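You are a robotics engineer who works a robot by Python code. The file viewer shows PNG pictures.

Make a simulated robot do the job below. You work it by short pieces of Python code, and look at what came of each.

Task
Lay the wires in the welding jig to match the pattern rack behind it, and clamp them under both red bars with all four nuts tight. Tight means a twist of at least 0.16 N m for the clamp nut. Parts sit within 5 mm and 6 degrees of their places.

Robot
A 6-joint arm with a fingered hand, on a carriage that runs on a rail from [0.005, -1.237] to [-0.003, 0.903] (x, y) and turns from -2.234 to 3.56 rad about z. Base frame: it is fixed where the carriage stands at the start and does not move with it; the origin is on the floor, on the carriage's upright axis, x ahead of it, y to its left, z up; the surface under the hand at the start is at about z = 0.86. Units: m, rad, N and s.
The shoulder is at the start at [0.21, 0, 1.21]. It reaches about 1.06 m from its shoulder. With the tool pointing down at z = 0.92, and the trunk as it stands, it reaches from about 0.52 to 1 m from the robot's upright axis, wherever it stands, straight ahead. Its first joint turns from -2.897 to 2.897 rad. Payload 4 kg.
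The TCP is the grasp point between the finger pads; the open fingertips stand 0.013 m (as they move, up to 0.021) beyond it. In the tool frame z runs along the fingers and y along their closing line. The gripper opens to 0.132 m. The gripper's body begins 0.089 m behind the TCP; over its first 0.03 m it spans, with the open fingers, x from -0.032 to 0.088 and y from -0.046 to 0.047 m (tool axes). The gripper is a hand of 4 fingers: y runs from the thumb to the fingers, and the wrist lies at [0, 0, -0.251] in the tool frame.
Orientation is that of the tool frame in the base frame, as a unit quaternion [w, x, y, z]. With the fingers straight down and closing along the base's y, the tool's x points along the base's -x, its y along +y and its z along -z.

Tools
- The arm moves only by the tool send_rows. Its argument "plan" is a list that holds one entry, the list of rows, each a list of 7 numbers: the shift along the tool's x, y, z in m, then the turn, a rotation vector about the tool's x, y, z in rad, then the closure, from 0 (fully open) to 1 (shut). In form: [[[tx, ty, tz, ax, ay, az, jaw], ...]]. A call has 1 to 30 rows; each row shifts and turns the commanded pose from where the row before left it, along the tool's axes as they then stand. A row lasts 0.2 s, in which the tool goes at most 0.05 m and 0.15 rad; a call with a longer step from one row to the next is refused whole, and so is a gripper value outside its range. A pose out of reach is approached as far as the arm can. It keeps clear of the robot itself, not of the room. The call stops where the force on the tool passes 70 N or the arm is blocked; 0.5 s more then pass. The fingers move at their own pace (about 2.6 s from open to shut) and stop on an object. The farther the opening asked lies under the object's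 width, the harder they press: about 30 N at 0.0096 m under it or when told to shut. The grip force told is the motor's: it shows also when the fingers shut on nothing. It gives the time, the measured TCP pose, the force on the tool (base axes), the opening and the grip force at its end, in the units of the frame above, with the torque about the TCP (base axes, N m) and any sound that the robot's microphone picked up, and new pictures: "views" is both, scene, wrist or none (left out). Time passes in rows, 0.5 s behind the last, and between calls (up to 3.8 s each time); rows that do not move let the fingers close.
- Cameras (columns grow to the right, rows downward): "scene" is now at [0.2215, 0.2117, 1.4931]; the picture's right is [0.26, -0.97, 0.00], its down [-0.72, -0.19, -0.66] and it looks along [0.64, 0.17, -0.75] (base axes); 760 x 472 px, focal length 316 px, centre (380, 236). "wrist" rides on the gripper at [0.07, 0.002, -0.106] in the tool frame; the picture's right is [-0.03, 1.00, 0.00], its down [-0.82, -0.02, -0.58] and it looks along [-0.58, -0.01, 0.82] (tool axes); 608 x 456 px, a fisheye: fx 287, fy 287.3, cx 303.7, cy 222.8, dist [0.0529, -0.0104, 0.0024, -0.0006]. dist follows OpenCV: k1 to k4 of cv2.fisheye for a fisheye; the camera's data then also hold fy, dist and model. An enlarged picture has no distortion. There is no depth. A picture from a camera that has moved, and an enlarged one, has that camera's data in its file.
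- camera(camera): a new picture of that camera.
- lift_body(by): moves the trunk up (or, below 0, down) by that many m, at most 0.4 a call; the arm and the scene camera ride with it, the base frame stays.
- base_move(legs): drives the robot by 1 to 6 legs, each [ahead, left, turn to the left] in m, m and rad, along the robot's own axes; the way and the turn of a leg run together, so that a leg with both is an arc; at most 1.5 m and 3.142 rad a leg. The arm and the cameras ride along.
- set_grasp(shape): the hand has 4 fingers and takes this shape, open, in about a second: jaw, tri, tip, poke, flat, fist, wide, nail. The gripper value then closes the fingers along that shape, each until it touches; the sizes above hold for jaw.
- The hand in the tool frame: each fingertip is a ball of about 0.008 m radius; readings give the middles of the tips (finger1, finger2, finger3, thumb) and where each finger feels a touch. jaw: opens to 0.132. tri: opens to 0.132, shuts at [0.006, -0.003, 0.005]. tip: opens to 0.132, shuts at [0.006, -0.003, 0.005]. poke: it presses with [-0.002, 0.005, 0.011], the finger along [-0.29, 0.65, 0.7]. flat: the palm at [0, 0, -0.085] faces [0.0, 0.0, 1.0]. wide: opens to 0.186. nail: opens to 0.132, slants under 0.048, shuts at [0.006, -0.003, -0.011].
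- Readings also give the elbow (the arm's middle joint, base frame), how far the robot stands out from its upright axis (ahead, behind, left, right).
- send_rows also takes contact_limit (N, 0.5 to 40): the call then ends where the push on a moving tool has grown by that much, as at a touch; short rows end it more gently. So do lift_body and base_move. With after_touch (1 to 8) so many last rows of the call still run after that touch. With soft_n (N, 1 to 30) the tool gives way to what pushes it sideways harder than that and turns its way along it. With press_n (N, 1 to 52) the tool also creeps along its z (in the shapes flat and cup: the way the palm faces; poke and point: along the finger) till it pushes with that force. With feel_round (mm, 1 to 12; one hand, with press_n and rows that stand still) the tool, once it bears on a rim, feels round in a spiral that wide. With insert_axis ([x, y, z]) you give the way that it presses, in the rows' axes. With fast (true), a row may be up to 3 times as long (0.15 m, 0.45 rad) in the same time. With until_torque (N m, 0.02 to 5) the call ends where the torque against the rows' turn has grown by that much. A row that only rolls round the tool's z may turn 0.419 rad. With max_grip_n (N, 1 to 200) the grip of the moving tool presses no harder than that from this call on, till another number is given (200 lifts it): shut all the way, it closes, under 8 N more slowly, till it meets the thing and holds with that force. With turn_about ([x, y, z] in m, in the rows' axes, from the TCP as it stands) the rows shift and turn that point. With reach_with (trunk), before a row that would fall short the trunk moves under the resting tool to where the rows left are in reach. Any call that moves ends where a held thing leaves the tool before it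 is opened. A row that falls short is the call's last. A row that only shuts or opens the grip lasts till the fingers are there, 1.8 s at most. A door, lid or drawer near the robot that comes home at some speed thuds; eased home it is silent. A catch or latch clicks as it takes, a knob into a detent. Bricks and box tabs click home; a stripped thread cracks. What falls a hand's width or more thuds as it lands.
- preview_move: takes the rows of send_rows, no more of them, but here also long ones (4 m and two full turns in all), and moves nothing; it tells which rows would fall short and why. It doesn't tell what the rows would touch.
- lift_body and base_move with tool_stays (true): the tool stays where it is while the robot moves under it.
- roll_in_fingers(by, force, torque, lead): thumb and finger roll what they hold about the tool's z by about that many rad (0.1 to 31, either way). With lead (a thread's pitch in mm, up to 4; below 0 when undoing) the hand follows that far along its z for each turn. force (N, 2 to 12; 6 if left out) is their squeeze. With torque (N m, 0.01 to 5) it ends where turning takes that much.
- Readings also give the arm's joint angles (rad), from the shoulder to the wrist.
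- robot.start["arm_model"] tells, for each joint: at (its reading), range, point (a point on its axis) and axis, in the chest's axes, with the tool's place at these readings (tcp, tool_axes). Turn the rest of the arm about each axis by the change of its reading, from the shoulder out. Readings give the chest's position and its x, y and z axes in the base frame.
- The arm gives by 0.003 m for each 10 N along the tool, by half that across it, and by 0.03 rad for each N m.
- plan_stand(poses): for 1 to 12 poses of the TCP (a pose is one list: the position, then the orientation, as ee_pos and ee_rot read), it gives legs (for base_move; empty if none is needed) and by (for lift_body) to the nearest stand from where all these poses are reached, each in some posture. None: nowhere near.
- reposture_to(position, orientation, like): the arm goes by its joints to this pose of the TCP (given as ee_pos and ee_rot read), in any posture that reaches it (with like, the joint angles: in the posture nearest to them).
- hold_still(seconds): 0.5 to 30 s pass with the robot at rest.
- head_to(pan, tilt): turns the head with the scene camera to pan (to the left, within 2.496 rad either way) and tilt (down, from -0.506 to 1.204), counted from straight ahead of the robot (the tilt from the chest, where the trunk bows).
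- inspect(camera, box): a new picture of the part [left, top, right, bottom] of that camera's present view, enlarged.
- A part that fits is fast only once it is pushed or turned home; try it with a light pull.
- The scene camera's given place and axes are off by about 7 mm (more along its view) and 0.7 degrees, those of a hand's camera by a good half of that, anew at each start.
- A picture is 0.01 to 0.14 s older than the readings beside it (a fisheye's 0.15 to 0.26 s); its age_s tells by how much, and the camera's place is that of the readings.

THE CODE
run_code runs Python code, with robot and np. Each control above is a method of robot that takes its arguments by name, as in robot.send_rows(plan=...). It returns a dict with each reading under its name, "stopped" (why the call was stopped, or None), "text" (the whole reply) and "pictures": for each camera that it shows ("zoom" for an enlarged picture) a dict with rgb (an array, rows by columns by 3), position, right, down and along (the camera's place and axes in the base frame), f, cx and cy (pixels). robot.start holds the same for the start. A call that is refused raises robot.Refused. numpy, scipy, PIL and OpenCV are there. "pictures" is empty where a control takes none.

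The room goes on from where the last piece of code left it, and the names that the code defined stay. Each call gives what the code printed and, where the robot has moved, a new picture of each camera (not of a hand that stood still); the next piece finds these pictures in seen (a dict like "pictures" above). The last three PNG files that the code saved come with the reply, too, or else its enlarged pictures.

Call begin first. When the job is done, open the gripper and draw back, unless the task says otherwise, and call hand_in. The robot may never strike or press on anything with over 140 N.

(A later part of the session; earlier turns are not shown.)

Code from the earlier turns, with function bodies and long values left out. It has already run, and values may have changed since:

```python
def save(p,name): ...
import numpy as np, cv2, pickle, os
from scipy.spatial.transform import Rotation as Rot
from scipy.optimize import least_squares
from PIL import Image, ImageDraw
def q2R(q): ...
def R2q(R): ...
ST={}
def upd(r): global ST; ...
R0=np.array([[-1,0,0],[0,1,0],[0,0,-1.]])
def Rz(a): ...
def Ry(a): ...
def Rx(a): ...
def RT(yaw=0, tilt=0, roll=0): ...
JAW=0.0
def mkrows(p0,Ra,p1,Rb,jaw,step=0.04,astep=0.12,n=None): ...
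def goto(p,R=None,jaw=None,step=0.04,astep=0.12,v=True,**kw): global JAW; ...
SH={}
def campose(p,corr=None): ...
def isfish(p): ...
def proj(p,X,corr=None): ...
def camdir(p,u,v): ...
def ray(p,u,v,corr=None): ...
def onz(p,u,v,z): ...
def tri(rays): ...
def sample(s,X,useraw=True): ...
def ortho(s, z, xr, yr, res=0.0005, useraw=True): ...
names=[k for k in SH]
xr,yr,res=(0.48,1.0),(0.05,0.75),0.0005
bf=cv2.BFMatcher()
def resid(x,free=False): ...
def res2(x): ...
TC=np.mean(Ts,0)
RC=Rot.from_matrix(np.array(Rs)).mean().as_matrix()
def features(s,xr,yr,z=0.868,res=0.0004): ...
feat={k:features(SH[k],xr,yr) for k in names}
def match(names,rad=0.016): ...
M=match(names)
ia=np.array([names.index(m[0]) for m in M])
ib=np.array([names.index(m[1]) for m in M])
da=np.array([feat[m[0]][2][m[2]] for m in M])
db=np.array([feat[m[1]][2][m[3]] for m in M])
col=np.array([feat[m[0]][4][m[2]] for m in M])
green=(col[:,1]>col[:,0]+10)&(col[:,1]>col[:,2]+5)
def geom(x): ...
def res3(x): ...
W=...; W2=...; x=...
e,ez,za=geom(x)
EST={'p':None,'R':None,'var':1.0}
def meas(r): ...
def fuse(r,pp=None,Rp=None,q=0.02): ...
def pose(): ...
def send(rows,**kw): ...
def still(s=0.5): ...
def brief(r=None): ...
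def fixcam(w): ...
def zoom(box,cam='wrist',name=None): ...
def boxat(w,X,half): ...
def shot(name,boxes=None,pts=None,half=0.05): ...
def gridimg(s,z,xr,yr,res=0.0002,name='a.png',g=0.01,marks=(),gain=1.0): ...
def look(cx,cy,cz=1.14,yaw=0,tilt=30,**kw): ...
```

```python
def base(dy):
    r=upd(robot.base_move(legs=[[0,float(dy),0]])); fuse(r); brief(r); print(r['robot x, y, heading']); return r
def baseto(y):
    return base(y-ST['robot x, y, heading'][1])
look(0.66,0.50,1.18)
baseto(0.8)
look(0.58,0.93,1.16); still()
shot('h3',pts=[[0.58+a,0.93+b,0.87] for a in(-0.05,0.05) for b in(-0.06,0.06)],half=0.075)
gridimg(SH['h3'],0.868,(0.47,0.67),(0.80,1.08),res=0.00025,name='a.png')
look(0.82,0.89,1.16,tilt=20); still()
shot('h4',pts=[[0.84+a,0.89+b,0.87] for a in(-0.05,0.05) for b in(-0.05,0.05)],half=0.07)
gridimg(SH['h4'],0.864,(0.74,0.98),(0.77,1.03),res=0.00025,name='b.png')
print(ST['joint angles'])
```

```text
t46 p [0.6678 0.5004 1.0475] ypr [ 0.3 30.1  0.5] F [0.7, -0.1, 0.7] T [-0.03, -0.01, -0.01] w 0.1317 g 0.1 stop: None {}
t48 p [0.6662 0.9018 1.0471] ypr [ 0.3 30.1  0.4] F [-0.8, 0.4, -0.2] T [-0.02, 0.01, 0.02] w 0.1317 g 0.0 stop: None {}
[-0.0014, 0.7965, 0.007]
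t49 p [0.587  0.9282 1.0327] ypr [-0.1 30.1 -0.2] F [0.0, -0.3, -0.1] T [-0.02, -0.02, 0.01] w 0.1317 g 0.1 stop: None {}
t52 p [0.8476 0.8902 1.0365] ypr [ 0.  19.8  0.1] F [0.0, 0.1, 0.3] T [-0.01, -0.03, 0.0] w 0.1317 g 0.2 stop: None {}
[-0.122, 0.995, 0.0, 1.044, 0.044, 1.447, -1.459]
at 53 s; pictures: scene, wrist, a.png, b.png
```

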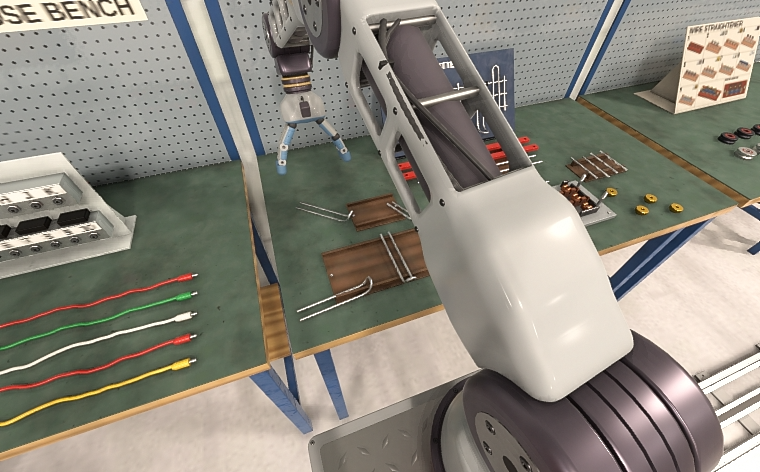

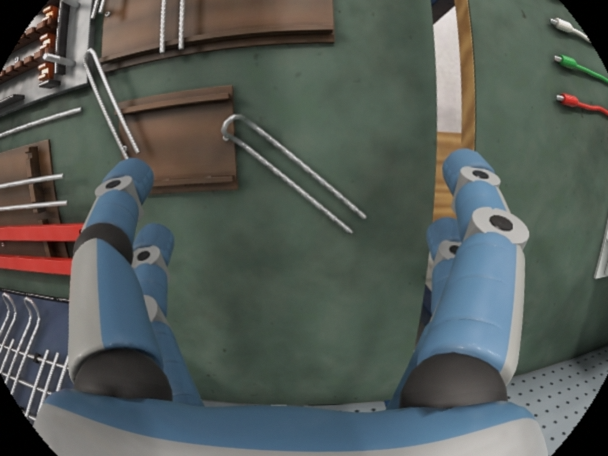

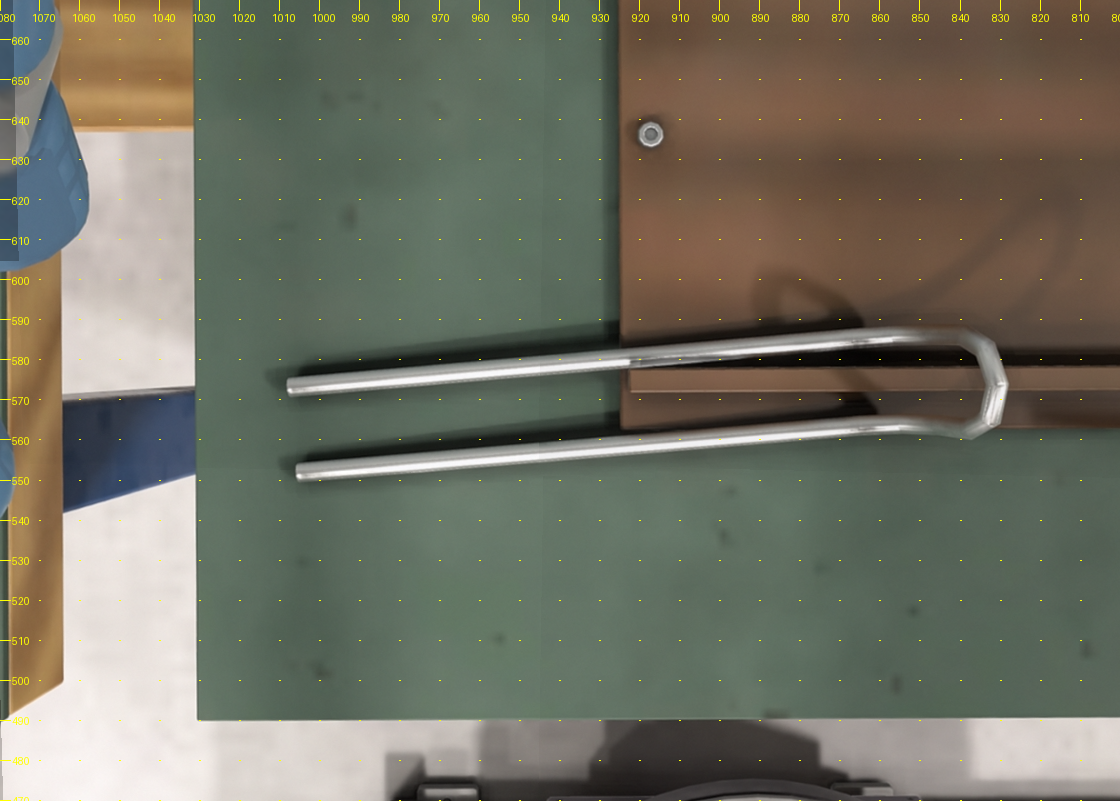

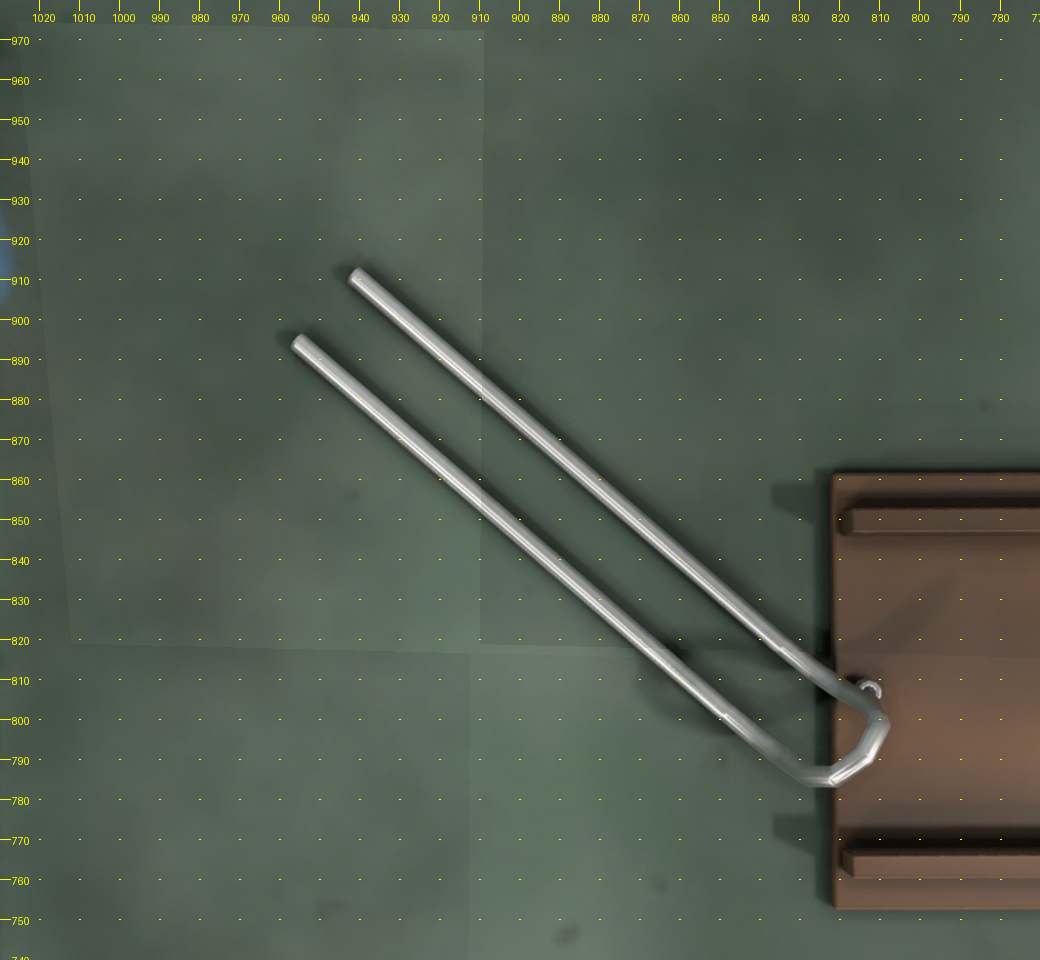

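```python
look(0.70,0.93,1.10,yaw=0,tilt=10); still()
shot('h4b',pts=[[0.81,0.83,0.88],[0.89,0.93,0.87]],half=0.06)
look(0.66,0.93,1.12,yaw=-180+0,tilt=0) if False else None
look(0.52,0.80,1.10,yaw=0,tilt=15); still()
shot('h3b',pts=[[0.57,0.87,0.88],[0.56,0.97,0.87],[0.56,0.76,0.88],[0.66,0.76,0.88],[0.54,0.67,0.87],[0.62,0.66,0.88],[0.70,0.66,0.88],[0.79,0.69,0.88]],half=0.055)
goto([0.62,0.98,1.20],RT(0,-25))
robot.head_to(pan=0.05,tilt=0.6)
def scz(X,half,name):
    s=robot.camera(camera='scene')['pictures']['scene']; s['cam']='scene'
    u,v=proj(s,X); h=half/np.linalg.norm(np.array(X)-s['position'])*s['f']; h=max(h,39)
    return zoom([max(0,u-h*1.61),max(0,v-h),min(760,u+h*1.61),min(472,v+h)],'scene',name)
goto(pose()[0],jaw=0.8); r=send([[0,0,0,0,0,0,0.8]]*5); print(r['gripper_width'],r['fingertips'])
scz(pose()[0]+[0,0,0.03],0.07,'a.png')
zoom([180,130,430,380],name='b.png')
```

```text
t54 p [0.7507 0.9274 0.9836] ypr [ 0.  10.2 -0.1] F [0.5, 0.6, -0.4] T [-0.02, 0.02, 0.0] w 0.1317 g 0.1 stop: None {}
t56 p [0.5591 0.7983 0.9798] ypr [ 0.1 14.9  0.1] F [0.2, 0.6, 0.3] T [0.03, 0.03, -0.01] w 0.1317 g 0.1 stop: None {}
t58 p [0.623  0.9787 1.202 ] ypr [ -0.3 -24.8  -0. ] F [0.3, -0.4, 0.4] T [0.03, 0.01, -0.02] w 0.1317 g 0.1 stop: None {}
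t62 p [0.623  0.9787 1.202 ] ypr [ -0.3 -24.8  -0. ] F [-0.8, -0.2, 0.5] T [0.04, 0.01, 0.0] w 0.0255 g 0.1 stop: None {'mean force': [-0.1, 0.07, -0.04]}
0.0264 [[0.0182, 0.0212, 0.0052], [-0.0185, 0.0214, 0.0045], [-0.0181, -0.0211, 0.0055], [0.0181, -0.021, 0.0055]]
at 64 s; pictures: scene, wrist, a.png, b.png
```

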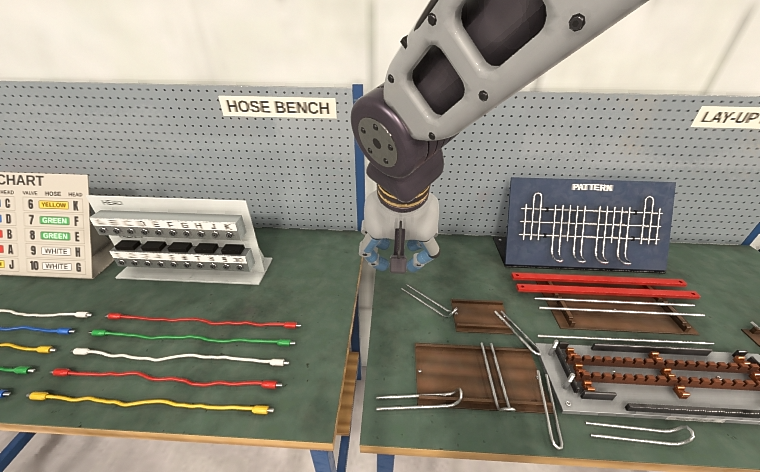

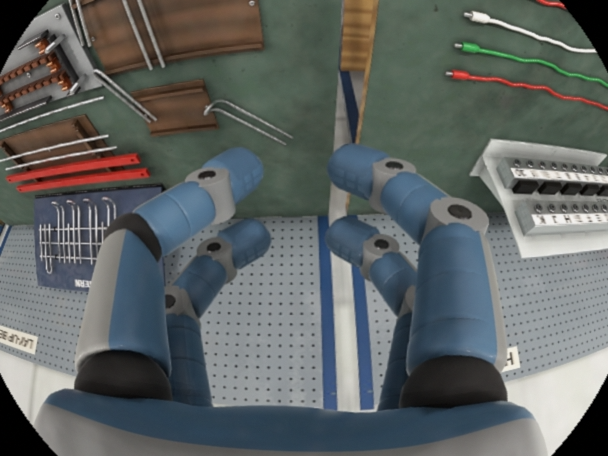

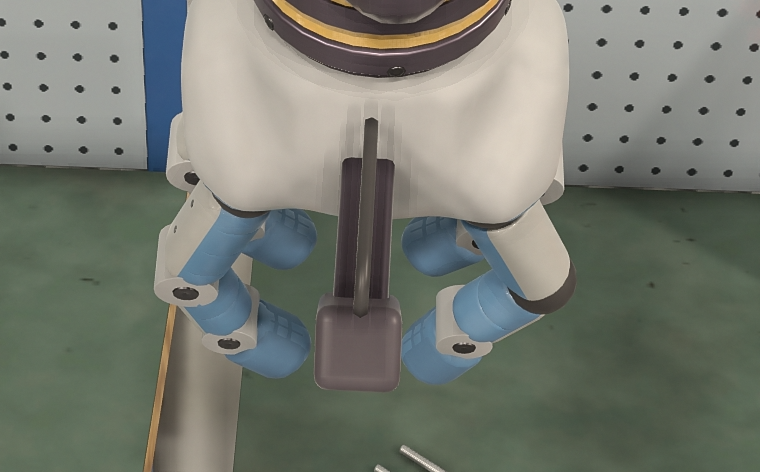

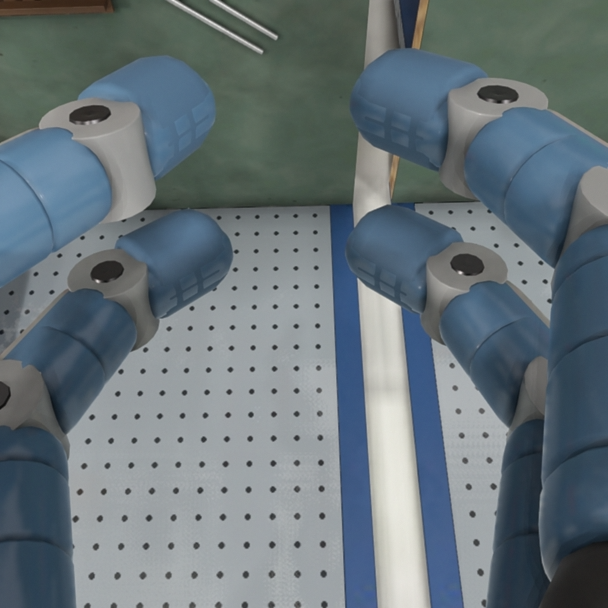

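```python
goto([0.56,0.97,1.17],RT(0,35))
def jawto(j,n=1,**kw):
    global JAW
    JAW=float(j); return send([[0,0,0,0,0,0,JAW]]*n,**kw)
def shape(s):
    global JAW
    r=upd(robot.set_grasp(shape=s)); JAW=0.0; return r
ims=[]
for sh,js in (('jaw',[0.95]),('tip',[0.95]),('nail',[0.6,0.75,0.88,0.96])):
    r=shape(sh); print(sh,r['gripper_width'],r['fingertips'])
    for j in js:
        r=jawto(j,2); print(sh,j,r['gripper_width'],r['fingertips'])
        p=scz(pose()[0]+[0,0,0.015],0.05,None); ims.append(p['rgb'])
Image.fromarray(np.vstack([np.hstack(ims[i:i+2]) for i in (0,2,4)])).save('a.png')
zoom([220,130,390,300],name='b.png')
```

```text
t66 p [0.5606 0.9703 1.1693] ypr [-0.  34.9 -0.1] F [0.5, 0.9, 1.0] T [0.04, 0.01, 0.0] w 0.0264 g 0.0 stop: None {}
jaw 0.0667 [[0.0178, 0.0407, 0.0052], [-0.0181, 0.0411, 0.0043], [-0.0181, -0.0407, 0.0051], [0.0182, -0.0418, 0.0059]]
jaw 0.95 0.0069 [[0.018, 0.0083, 0.0031], [-0.0174, 0.0087, 0.0045], [-0.0178, -0.0098, 0.0042], [0.0183, -0.0102, 0.0037]]
tip 0.1235 [[0.0184, 0.0716, 0.0057], [-0.0183, 0.0729, 0.0062], [-0.0176, -0.0737, 0.0059], [0.0182, -0.0735, 0.0061]]
tip 0.95 0.0073 [[0.0186, 0.0105, 0.0048], [-0.0186, 0.0101, 0.0053], [-0.0176, -0.0101, 0.0048], [0.018, -0.0112, 0.0045]]
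nail 0.1241 [[0.0177, 0.0726, 0.0058], [-0.0179, 0.0724, 0.0062], [-0.0178, -0.073, 0.0064], [0.0187, -0.0734, 0.0065]]
nail 0.6 0.0522 [[0.0178, 0.0342, -0.0077], [-0.018, 0.0334, -0.0072], [-0.0179, -0.0335, -0.0073], [0.0186, -0.0344, -0.0075]]
nail 0.75 0.0311 [[0.018, 0.0235, -0.0108], [-0.0176, 0.0245, -0.011], [-0.0175, -0.0245, -0.0105], [0.0181, -0.0255, -0.0102]]
nail 0.88 0.0139 [[0.0178, 0.0144, -0.0105], [-0.0174, 0.0138, -0.0127], [-0.0181, -0.0155, -0.0116], [0.018, -0.0167, -0.0103]]
nail 0.96 0.0042 [[0.0183, 0.009, -0.0109], [-0.0181, 0.009, -0.0115], [-0.0182, -0.0088, -0.0112], [0.0181, -0.0102, -0.0113]]
at 81 s; pictures: scene, wrist, a.png, b.png
```

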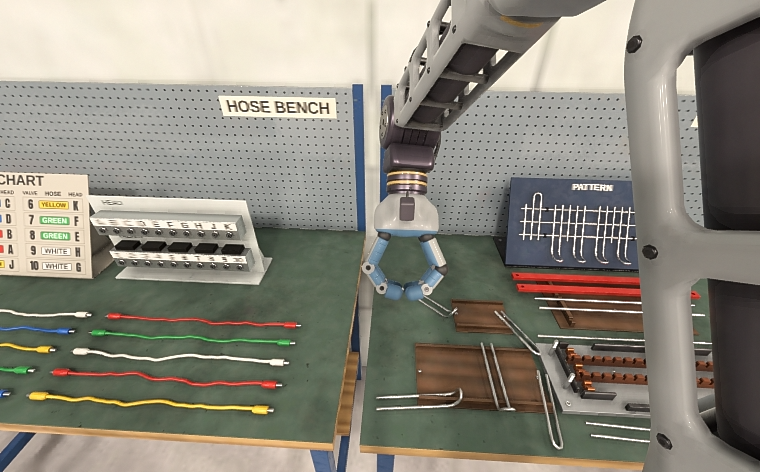

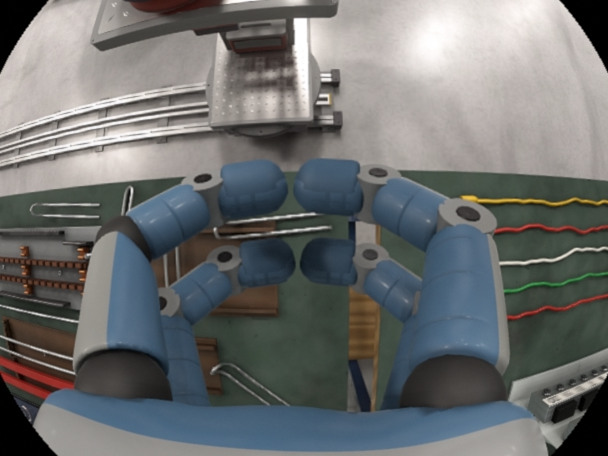

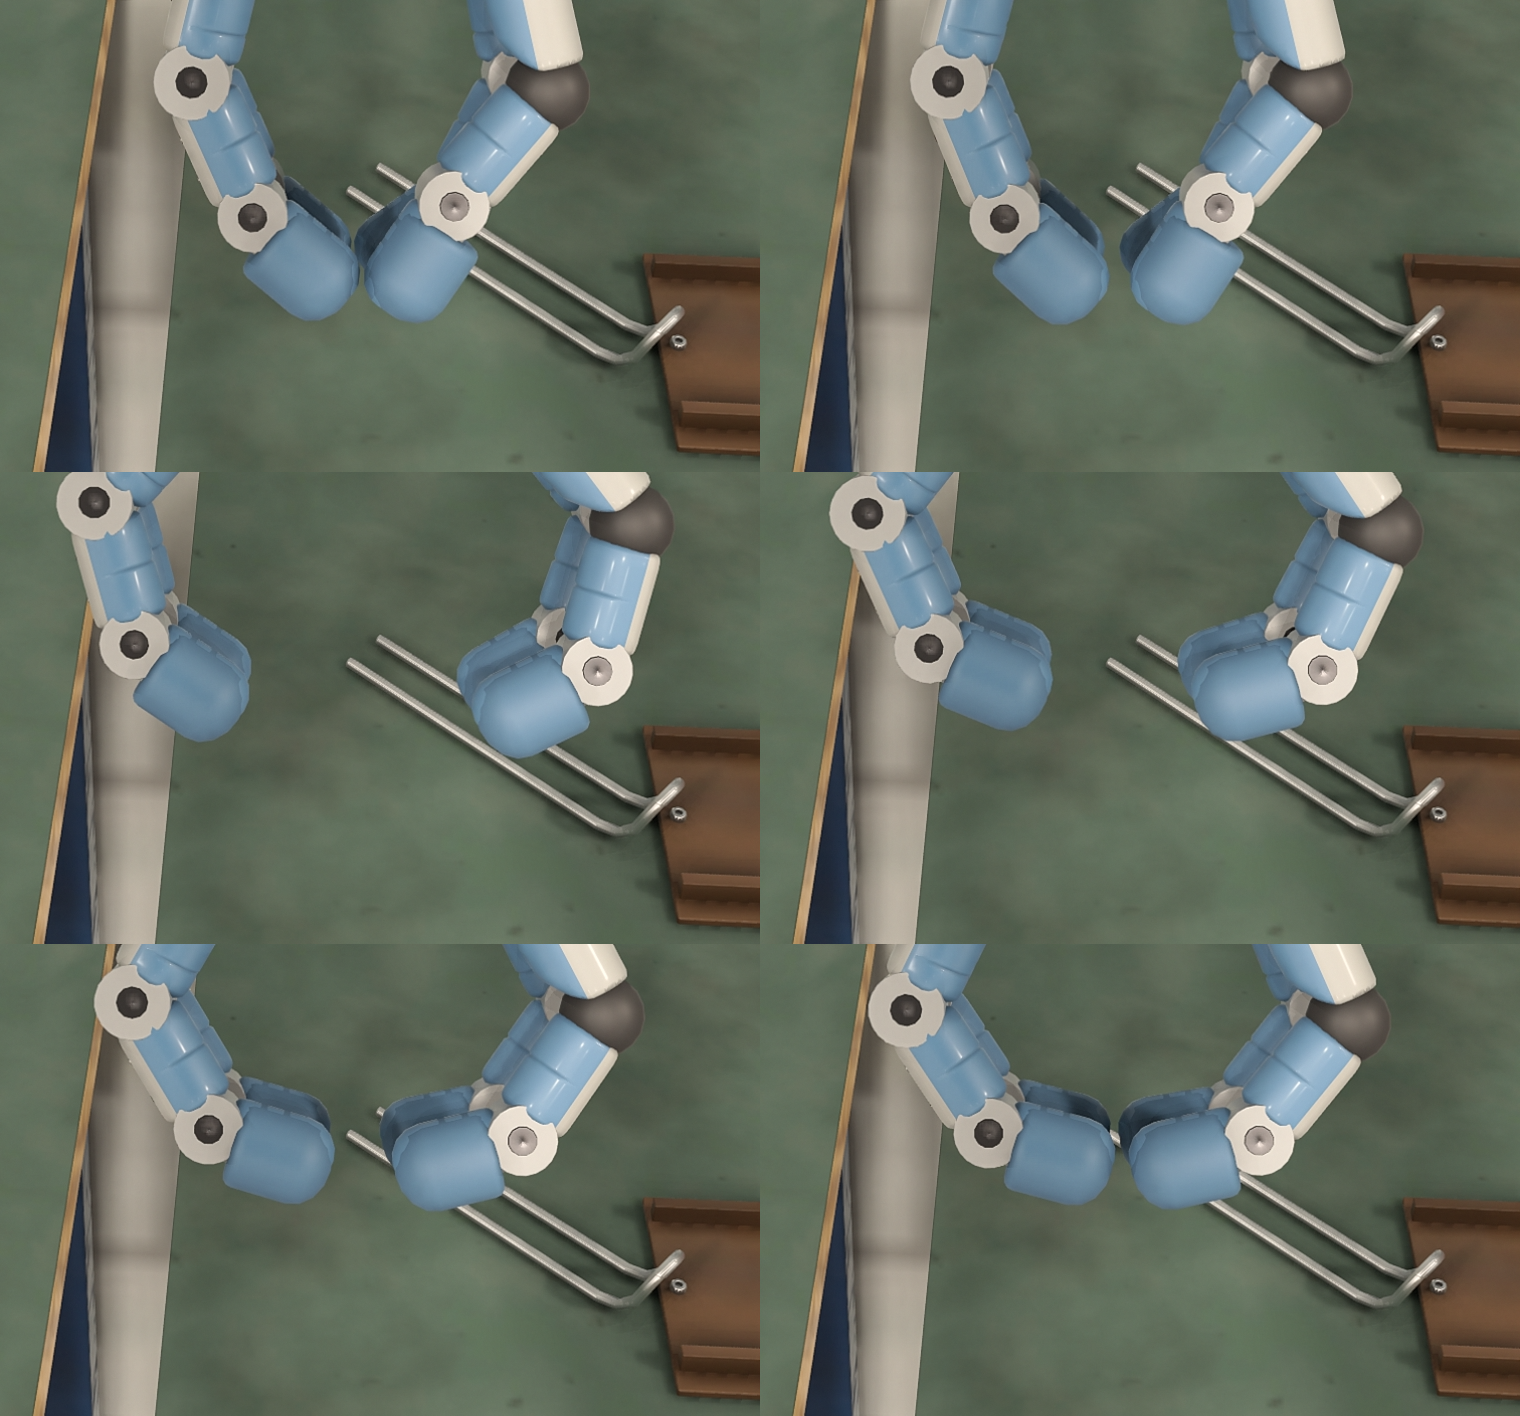

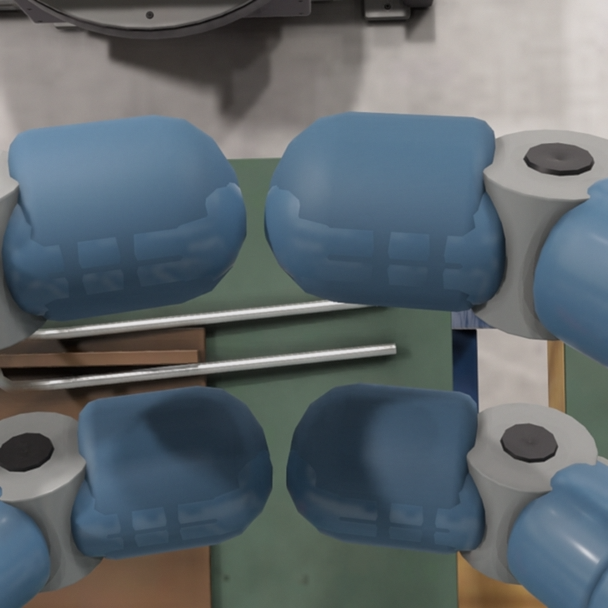

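```python
shape('jaw')
def otri(obs):
    rays=[]
    for nm,z,x,y in obs:
        o=campose(SH[nm]['raw'])[0]; d=np.array([x/1000,y/1000,z])-o; rays.append((o,d/np.linalg.norm(d)))
    X,e=tri(rays); return X,np.round(np.array(e)*1000,2)
gridimg(SH['h3b'],0.875,(0.48,0.84),(0.62,0.84),res=0.0003,name='a.png')
gridimg(SH['h3b'],0.868,(0.52,0.62),(0.80,1.03),res=0.00025,name='b.png')
gridimg(SH['h4b'],0.864,(0.76,0.94),(0.77,0.98),res=0.00025,name='c.png')
```

```text
at 82 s; pictures: scene, wrist, a.png, b.png, c.png
```

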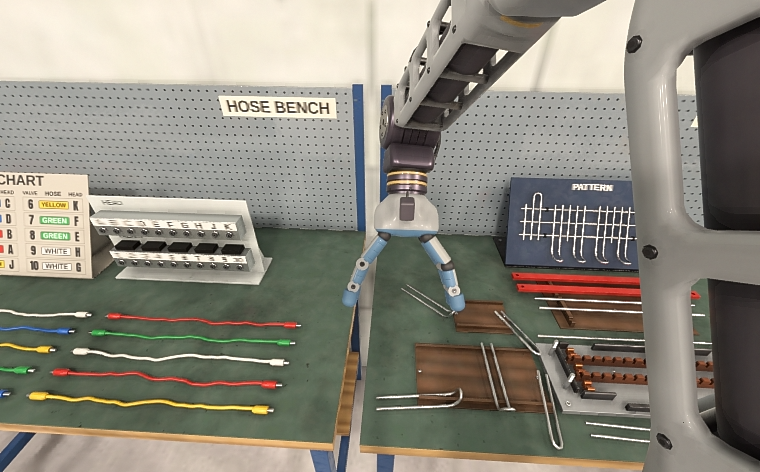

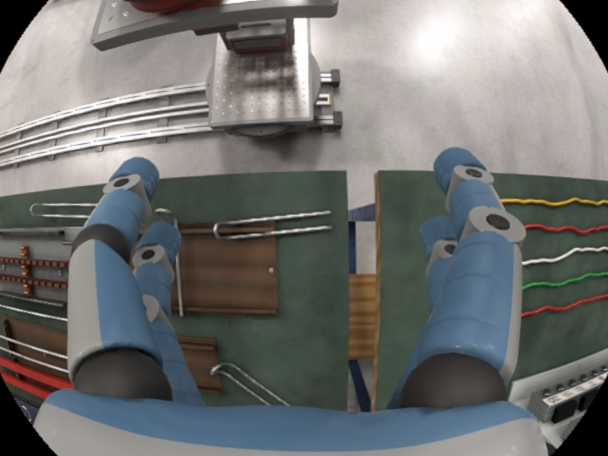

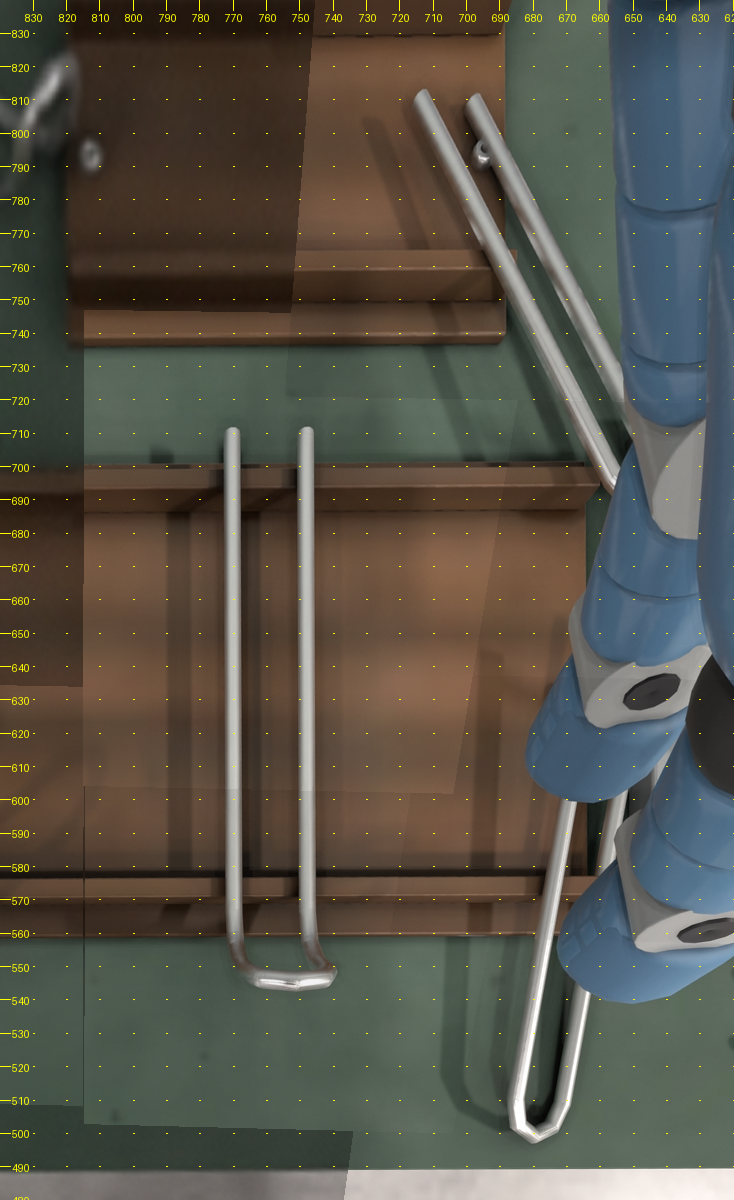

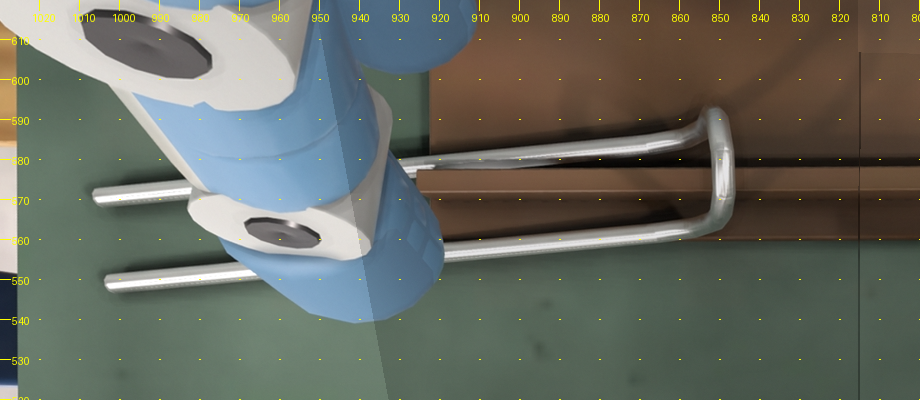

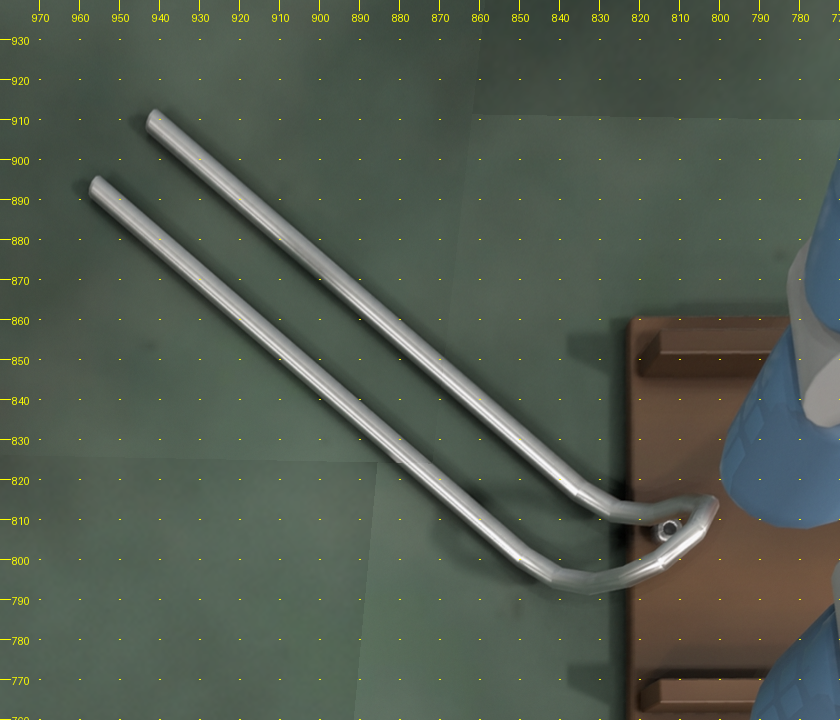

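```python
goto([0.62,0.80,1.12],RT(0,10))
baseto(0.385)
for nm,yy in (('rL',0.55),('rR',0.22)):
    look(0.76,yy,1.17,tilt=12); still()
    shot(nm,pts=[[a,yy+b,0.88] for a in(0.78,0.90) for b in(-0.06,0.06)],half=0.075)
    gridimg(SH[nm],0.885,(0.72,0.98),(yy-0.12,yy+0.12),res=0.0003,name=nm+'.png')
```

```text
t84 p [0.6182 0.8004 1.1175] ypr [0.4 9.9 0.3] F [0.1, 0.3, -0.1] T [-0.02, -0.01, -0.02] w 0.131 g 0.0 stop: None {}
t86 p [0.6197 0.3865 1.1176] ypr [0.1 9.9 0. ] F [0.0, 0.0, 0.6] T [0.03, 0.01, 0.03] w 0.131 g 0.1 stop: None {}
[-0.0028, 0.3888, 0.004]
t88 p [0.8072 0.5487 1.0516] ypr [ 0.1 11.9 -0. ] F [0.5, -0.2, 1.5] T [0.03, 0.03, 0.02] w 0.131 g 0.0 stop: None {}
t91 p [0.8042 0.2193 1.0532] ypr [ 0.1 11.7  0.2] F [1.3, -0.7, -0.6] T [0.01, 0.03, 0.0] w 0.131 g 0.0 stop: None {}
at 91 s; pictures: scene, wrist, rL.png, rR.png
```

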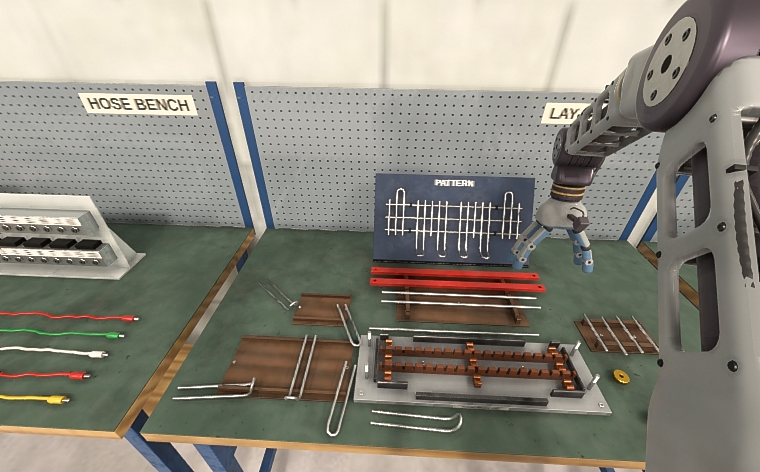

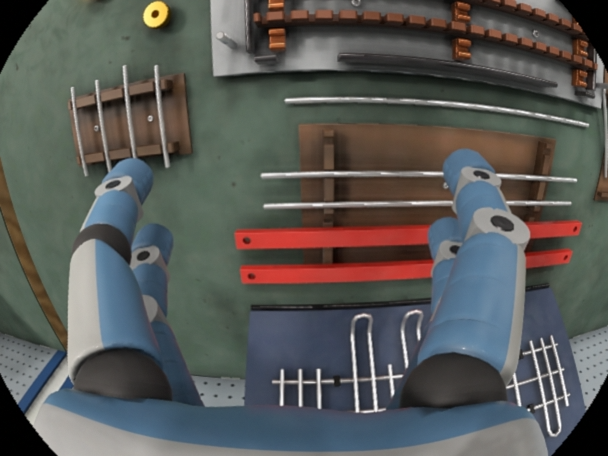

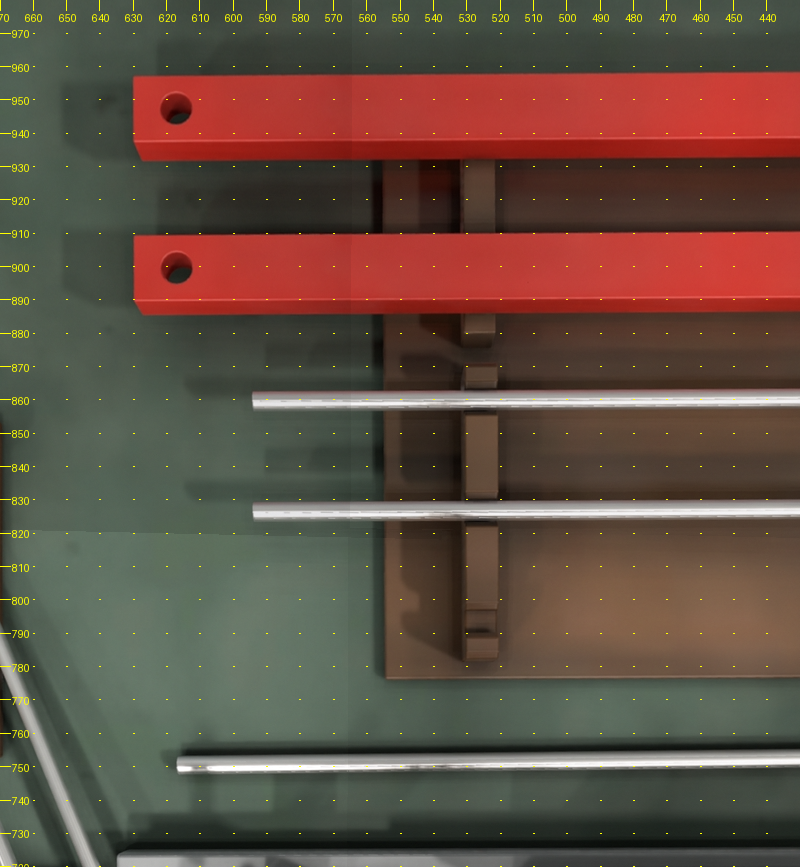

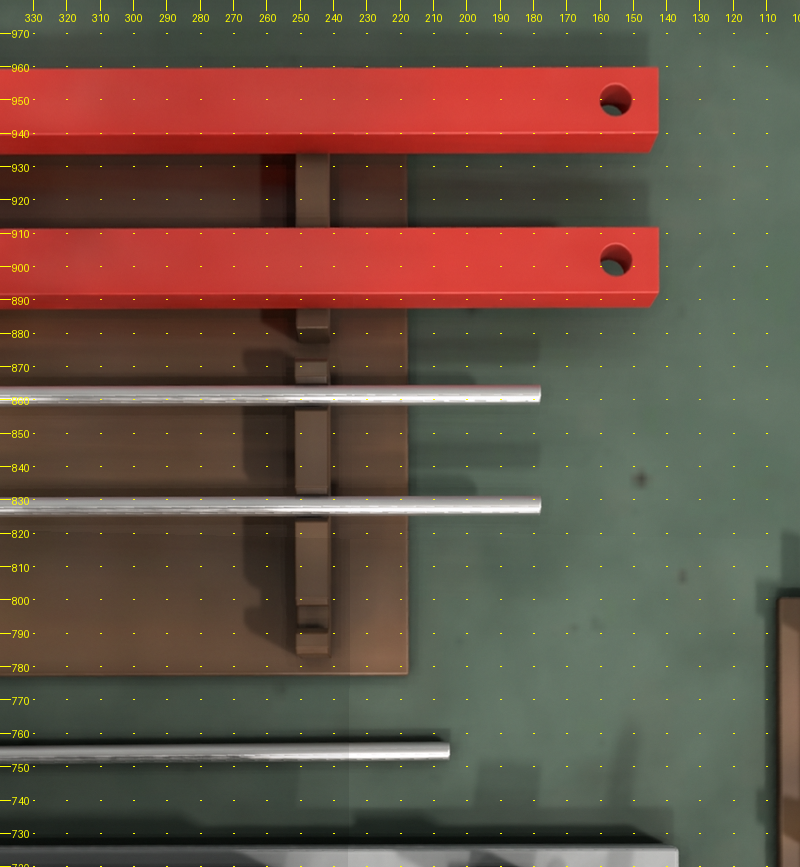

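```python
shot('rR2',pts=[[0.78,0.02,0.88],[0.78,0.07,0.88],[0.69,0.155,0.92],[0.64,0.075,0.87]],half=0.05)
look(0.70,0.03,1.13,tilt=22); still()
shot('sw',pts=[[0.76,0.03+b,0.88] for b in(-0.05,0.04)]+[[0.69,0.155,0.92],[0.62,0.155,0.92],[0.64,0.075,0.87],[0.85,0.16,0.89]],half=0.06)
gridimg(SH['sw'],0.882,(0.68,0.83),(-0.08,0.13),res=0.00025,name='a.png')
gridimg(SH['rR2'],0.882,(0.68,0.83),(-0.08,0.13),res=0.00025,name='b.png')
look(0.58,0.02,1.11,tilt=28); still()
shot('nu',pts=[[0.60,0.07,0.87],[0.56,-0.02,0.87],[0.66,0.155,0.91],[0.615,0.155,0.91]],half=0.065)
gridimg(SH['nu'],0.872,(0.50,0.68),(-0.09,0.12),res=0.00025,name='c.png')
```

```text
t93 p [0.7248 0.0268 1.0053] ypr [-0.1 22.2 -0.1] F [-0.7, 0.0, 0.4] T [0.0, 0.0, -0.01] w 0.131 g 0.0 stop: None {}
t95 p [0.5921 0.0171 0.9832] ypr [-0.1 28.1 -0.1] F [0.2, 0.1, -0.5] T [-0.03, 0.01, -0.04] w 0.131 g 0.0 stop: None {}
at 95 s; pictures: scene, wrist, a.png, b.png, c.png
```

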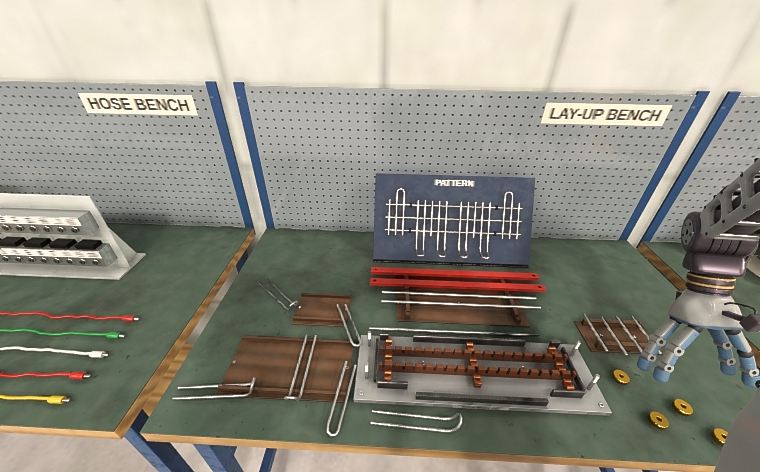

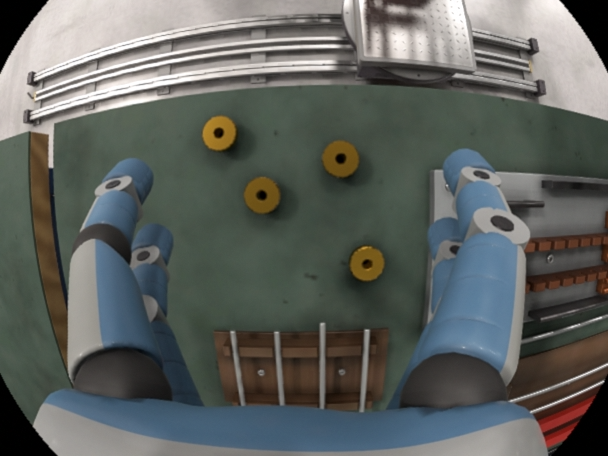

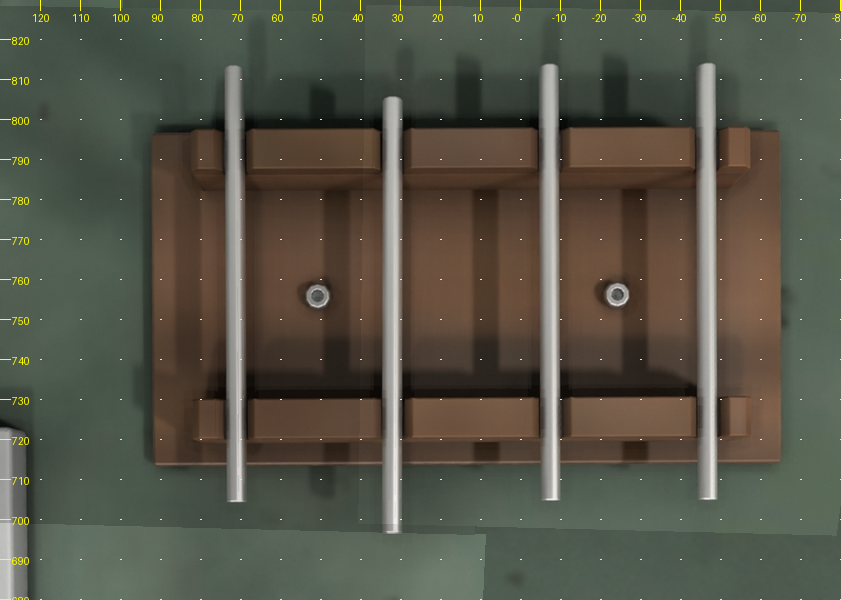

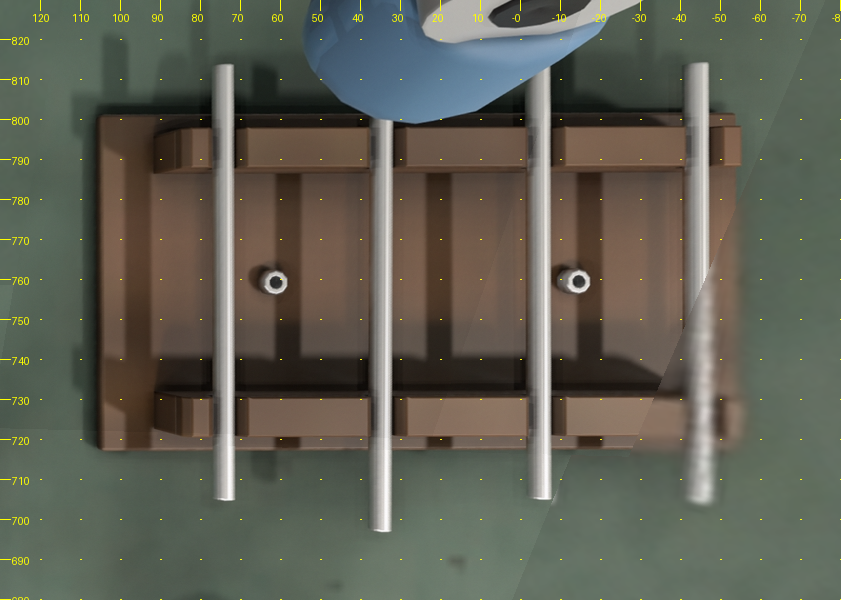

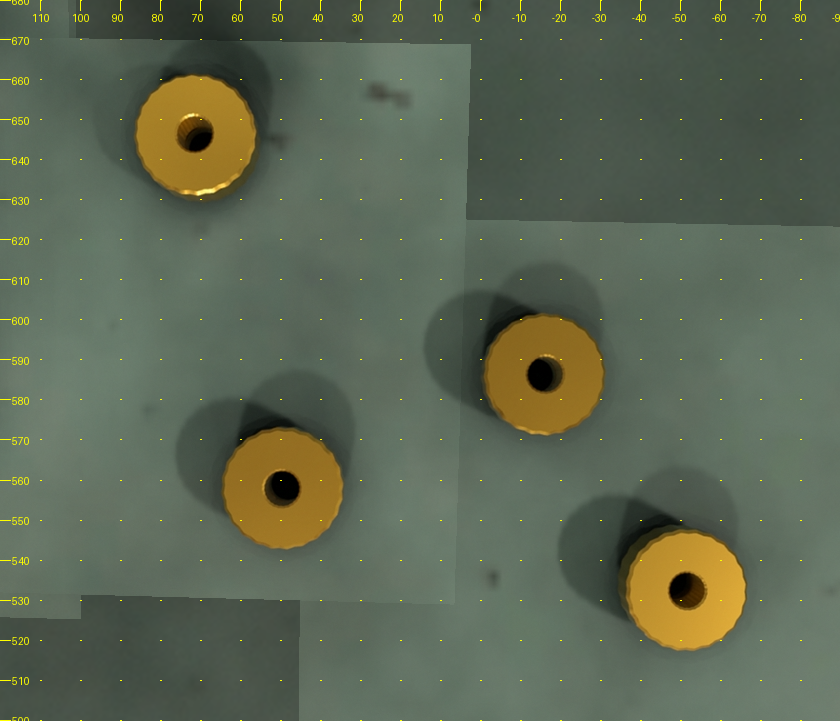

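```python
print(otri([('sw',0.882,813.5,71.7),('rR2',0.882,813.7,74.3)]),otri([('sw',0.882,704.7,71.0),('rR2',0.882,705,74.1)]))
print(otri([('sw',0.882,705.2,-7.6),('rR2',0.882,705.3,-4.9)]),otri([('sw',0.882,814,-46.8),('rR2',0.882,814.2,-44)]))
def vimg(s,axis,val,ar,zr,res=0.0002,name='a.png',g=0.005):
    # vertical plane axis=val ; horizontal coordinate = the other axis, increasing to the right
    a=np.arange(ar[0],ar[1],res); z=np.arange(zr[1],zr[0],-res)
    A,Z=np.meshgrid(a,z); V=np.full_like(A,val)
    X=np.stack([A,V,Z] if axis=='y' else [V,A,Z],-1); im,m=sample(s,X); I=Image.fromarray(im); D=ImageDraw.Draw(I)
    for zz in np.arange(np.ceil(zr[0]/g)*g,zr[1],g):
        v=(zr[1]-zz)/res; D.text((2,v-5),'%.0f'%(zz*1000),fill=(255,255,0))
        for aa in np.arange(np.ceil(ar[0]/0.01)*0.01,ar[1],0.01): D.line([(aa-ar[0])/res,v,(aa-ar[0])/res+1,v],fill=(255,255,0))
    for aa in np.arange(np.ceil(ar[0]/0.01)*0.01,ar[1],0.01): D.text(((aa-ar[0])/res-8,2),'%.0f'%(aa*1000),fill=(255,255,0))
    if name: I.save(name)
    return I
goto([0.62,0.05,1.05],RT(0,0))
goto([0.654,0.36,1.02],RT(-90,-10)); 
goto([0.654,0.33,0.99],RT(-90,-10)); still()
shot('jS',pts=[[0.63,0.17,0.895],[0.68,0.17,0.895],[0.64,0.07,0.87],[0.75,0.20,0.87],[0.84,0.17,0.885]],half=0.045)
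vimg(SH['jS'],'y',0.1535,(0.59,0.72),(0.86,0.94),res=0.00015,name='a.png')
vimg(SH['jS'],'y',0.2045,(0.59,0.72),(0.86,0.94),res=0.00015,name='b.png')
```

```text
(array([0.8147, 0.0723, 0.8786]), array([0.36, 0.36])) (array([0.7045, 0.0718, 0.8777]), array([0.3, 0.3]))
(array([ 0.7049, -0.0081,  0.8781]), array([0.36, 0.36])) (array([ 0.8153, -0.0478,  0.8783]), array([0.41, 0.41]))
t97 p [0.6207 0.0497 1.0492] ypr [-0. -0. -0.] F [-0.2, 0.1, 0.8] T [-0.01, -0.02, 0.0] w 0.131 g 0.0 stop: None {}
t100 p [0.6547 0.3601 1.0207] ypr [-90.1 -10.   -0. ] F [-0.1, 0.3, -0.3] T [0.03, -0.01, -0.01] w 0.131 g 0.0 stop: None {}
t100 p [0.6542 0.3304 0.9902] ypr [-90. -10.  -0.] F [1.0, 0.3, 0.9] T [0.0, 0.0, -0.02] w 0.131 g 0.1 stop: None {}
at 101 s; pictures: scene, wrist, a.png, b.png
```

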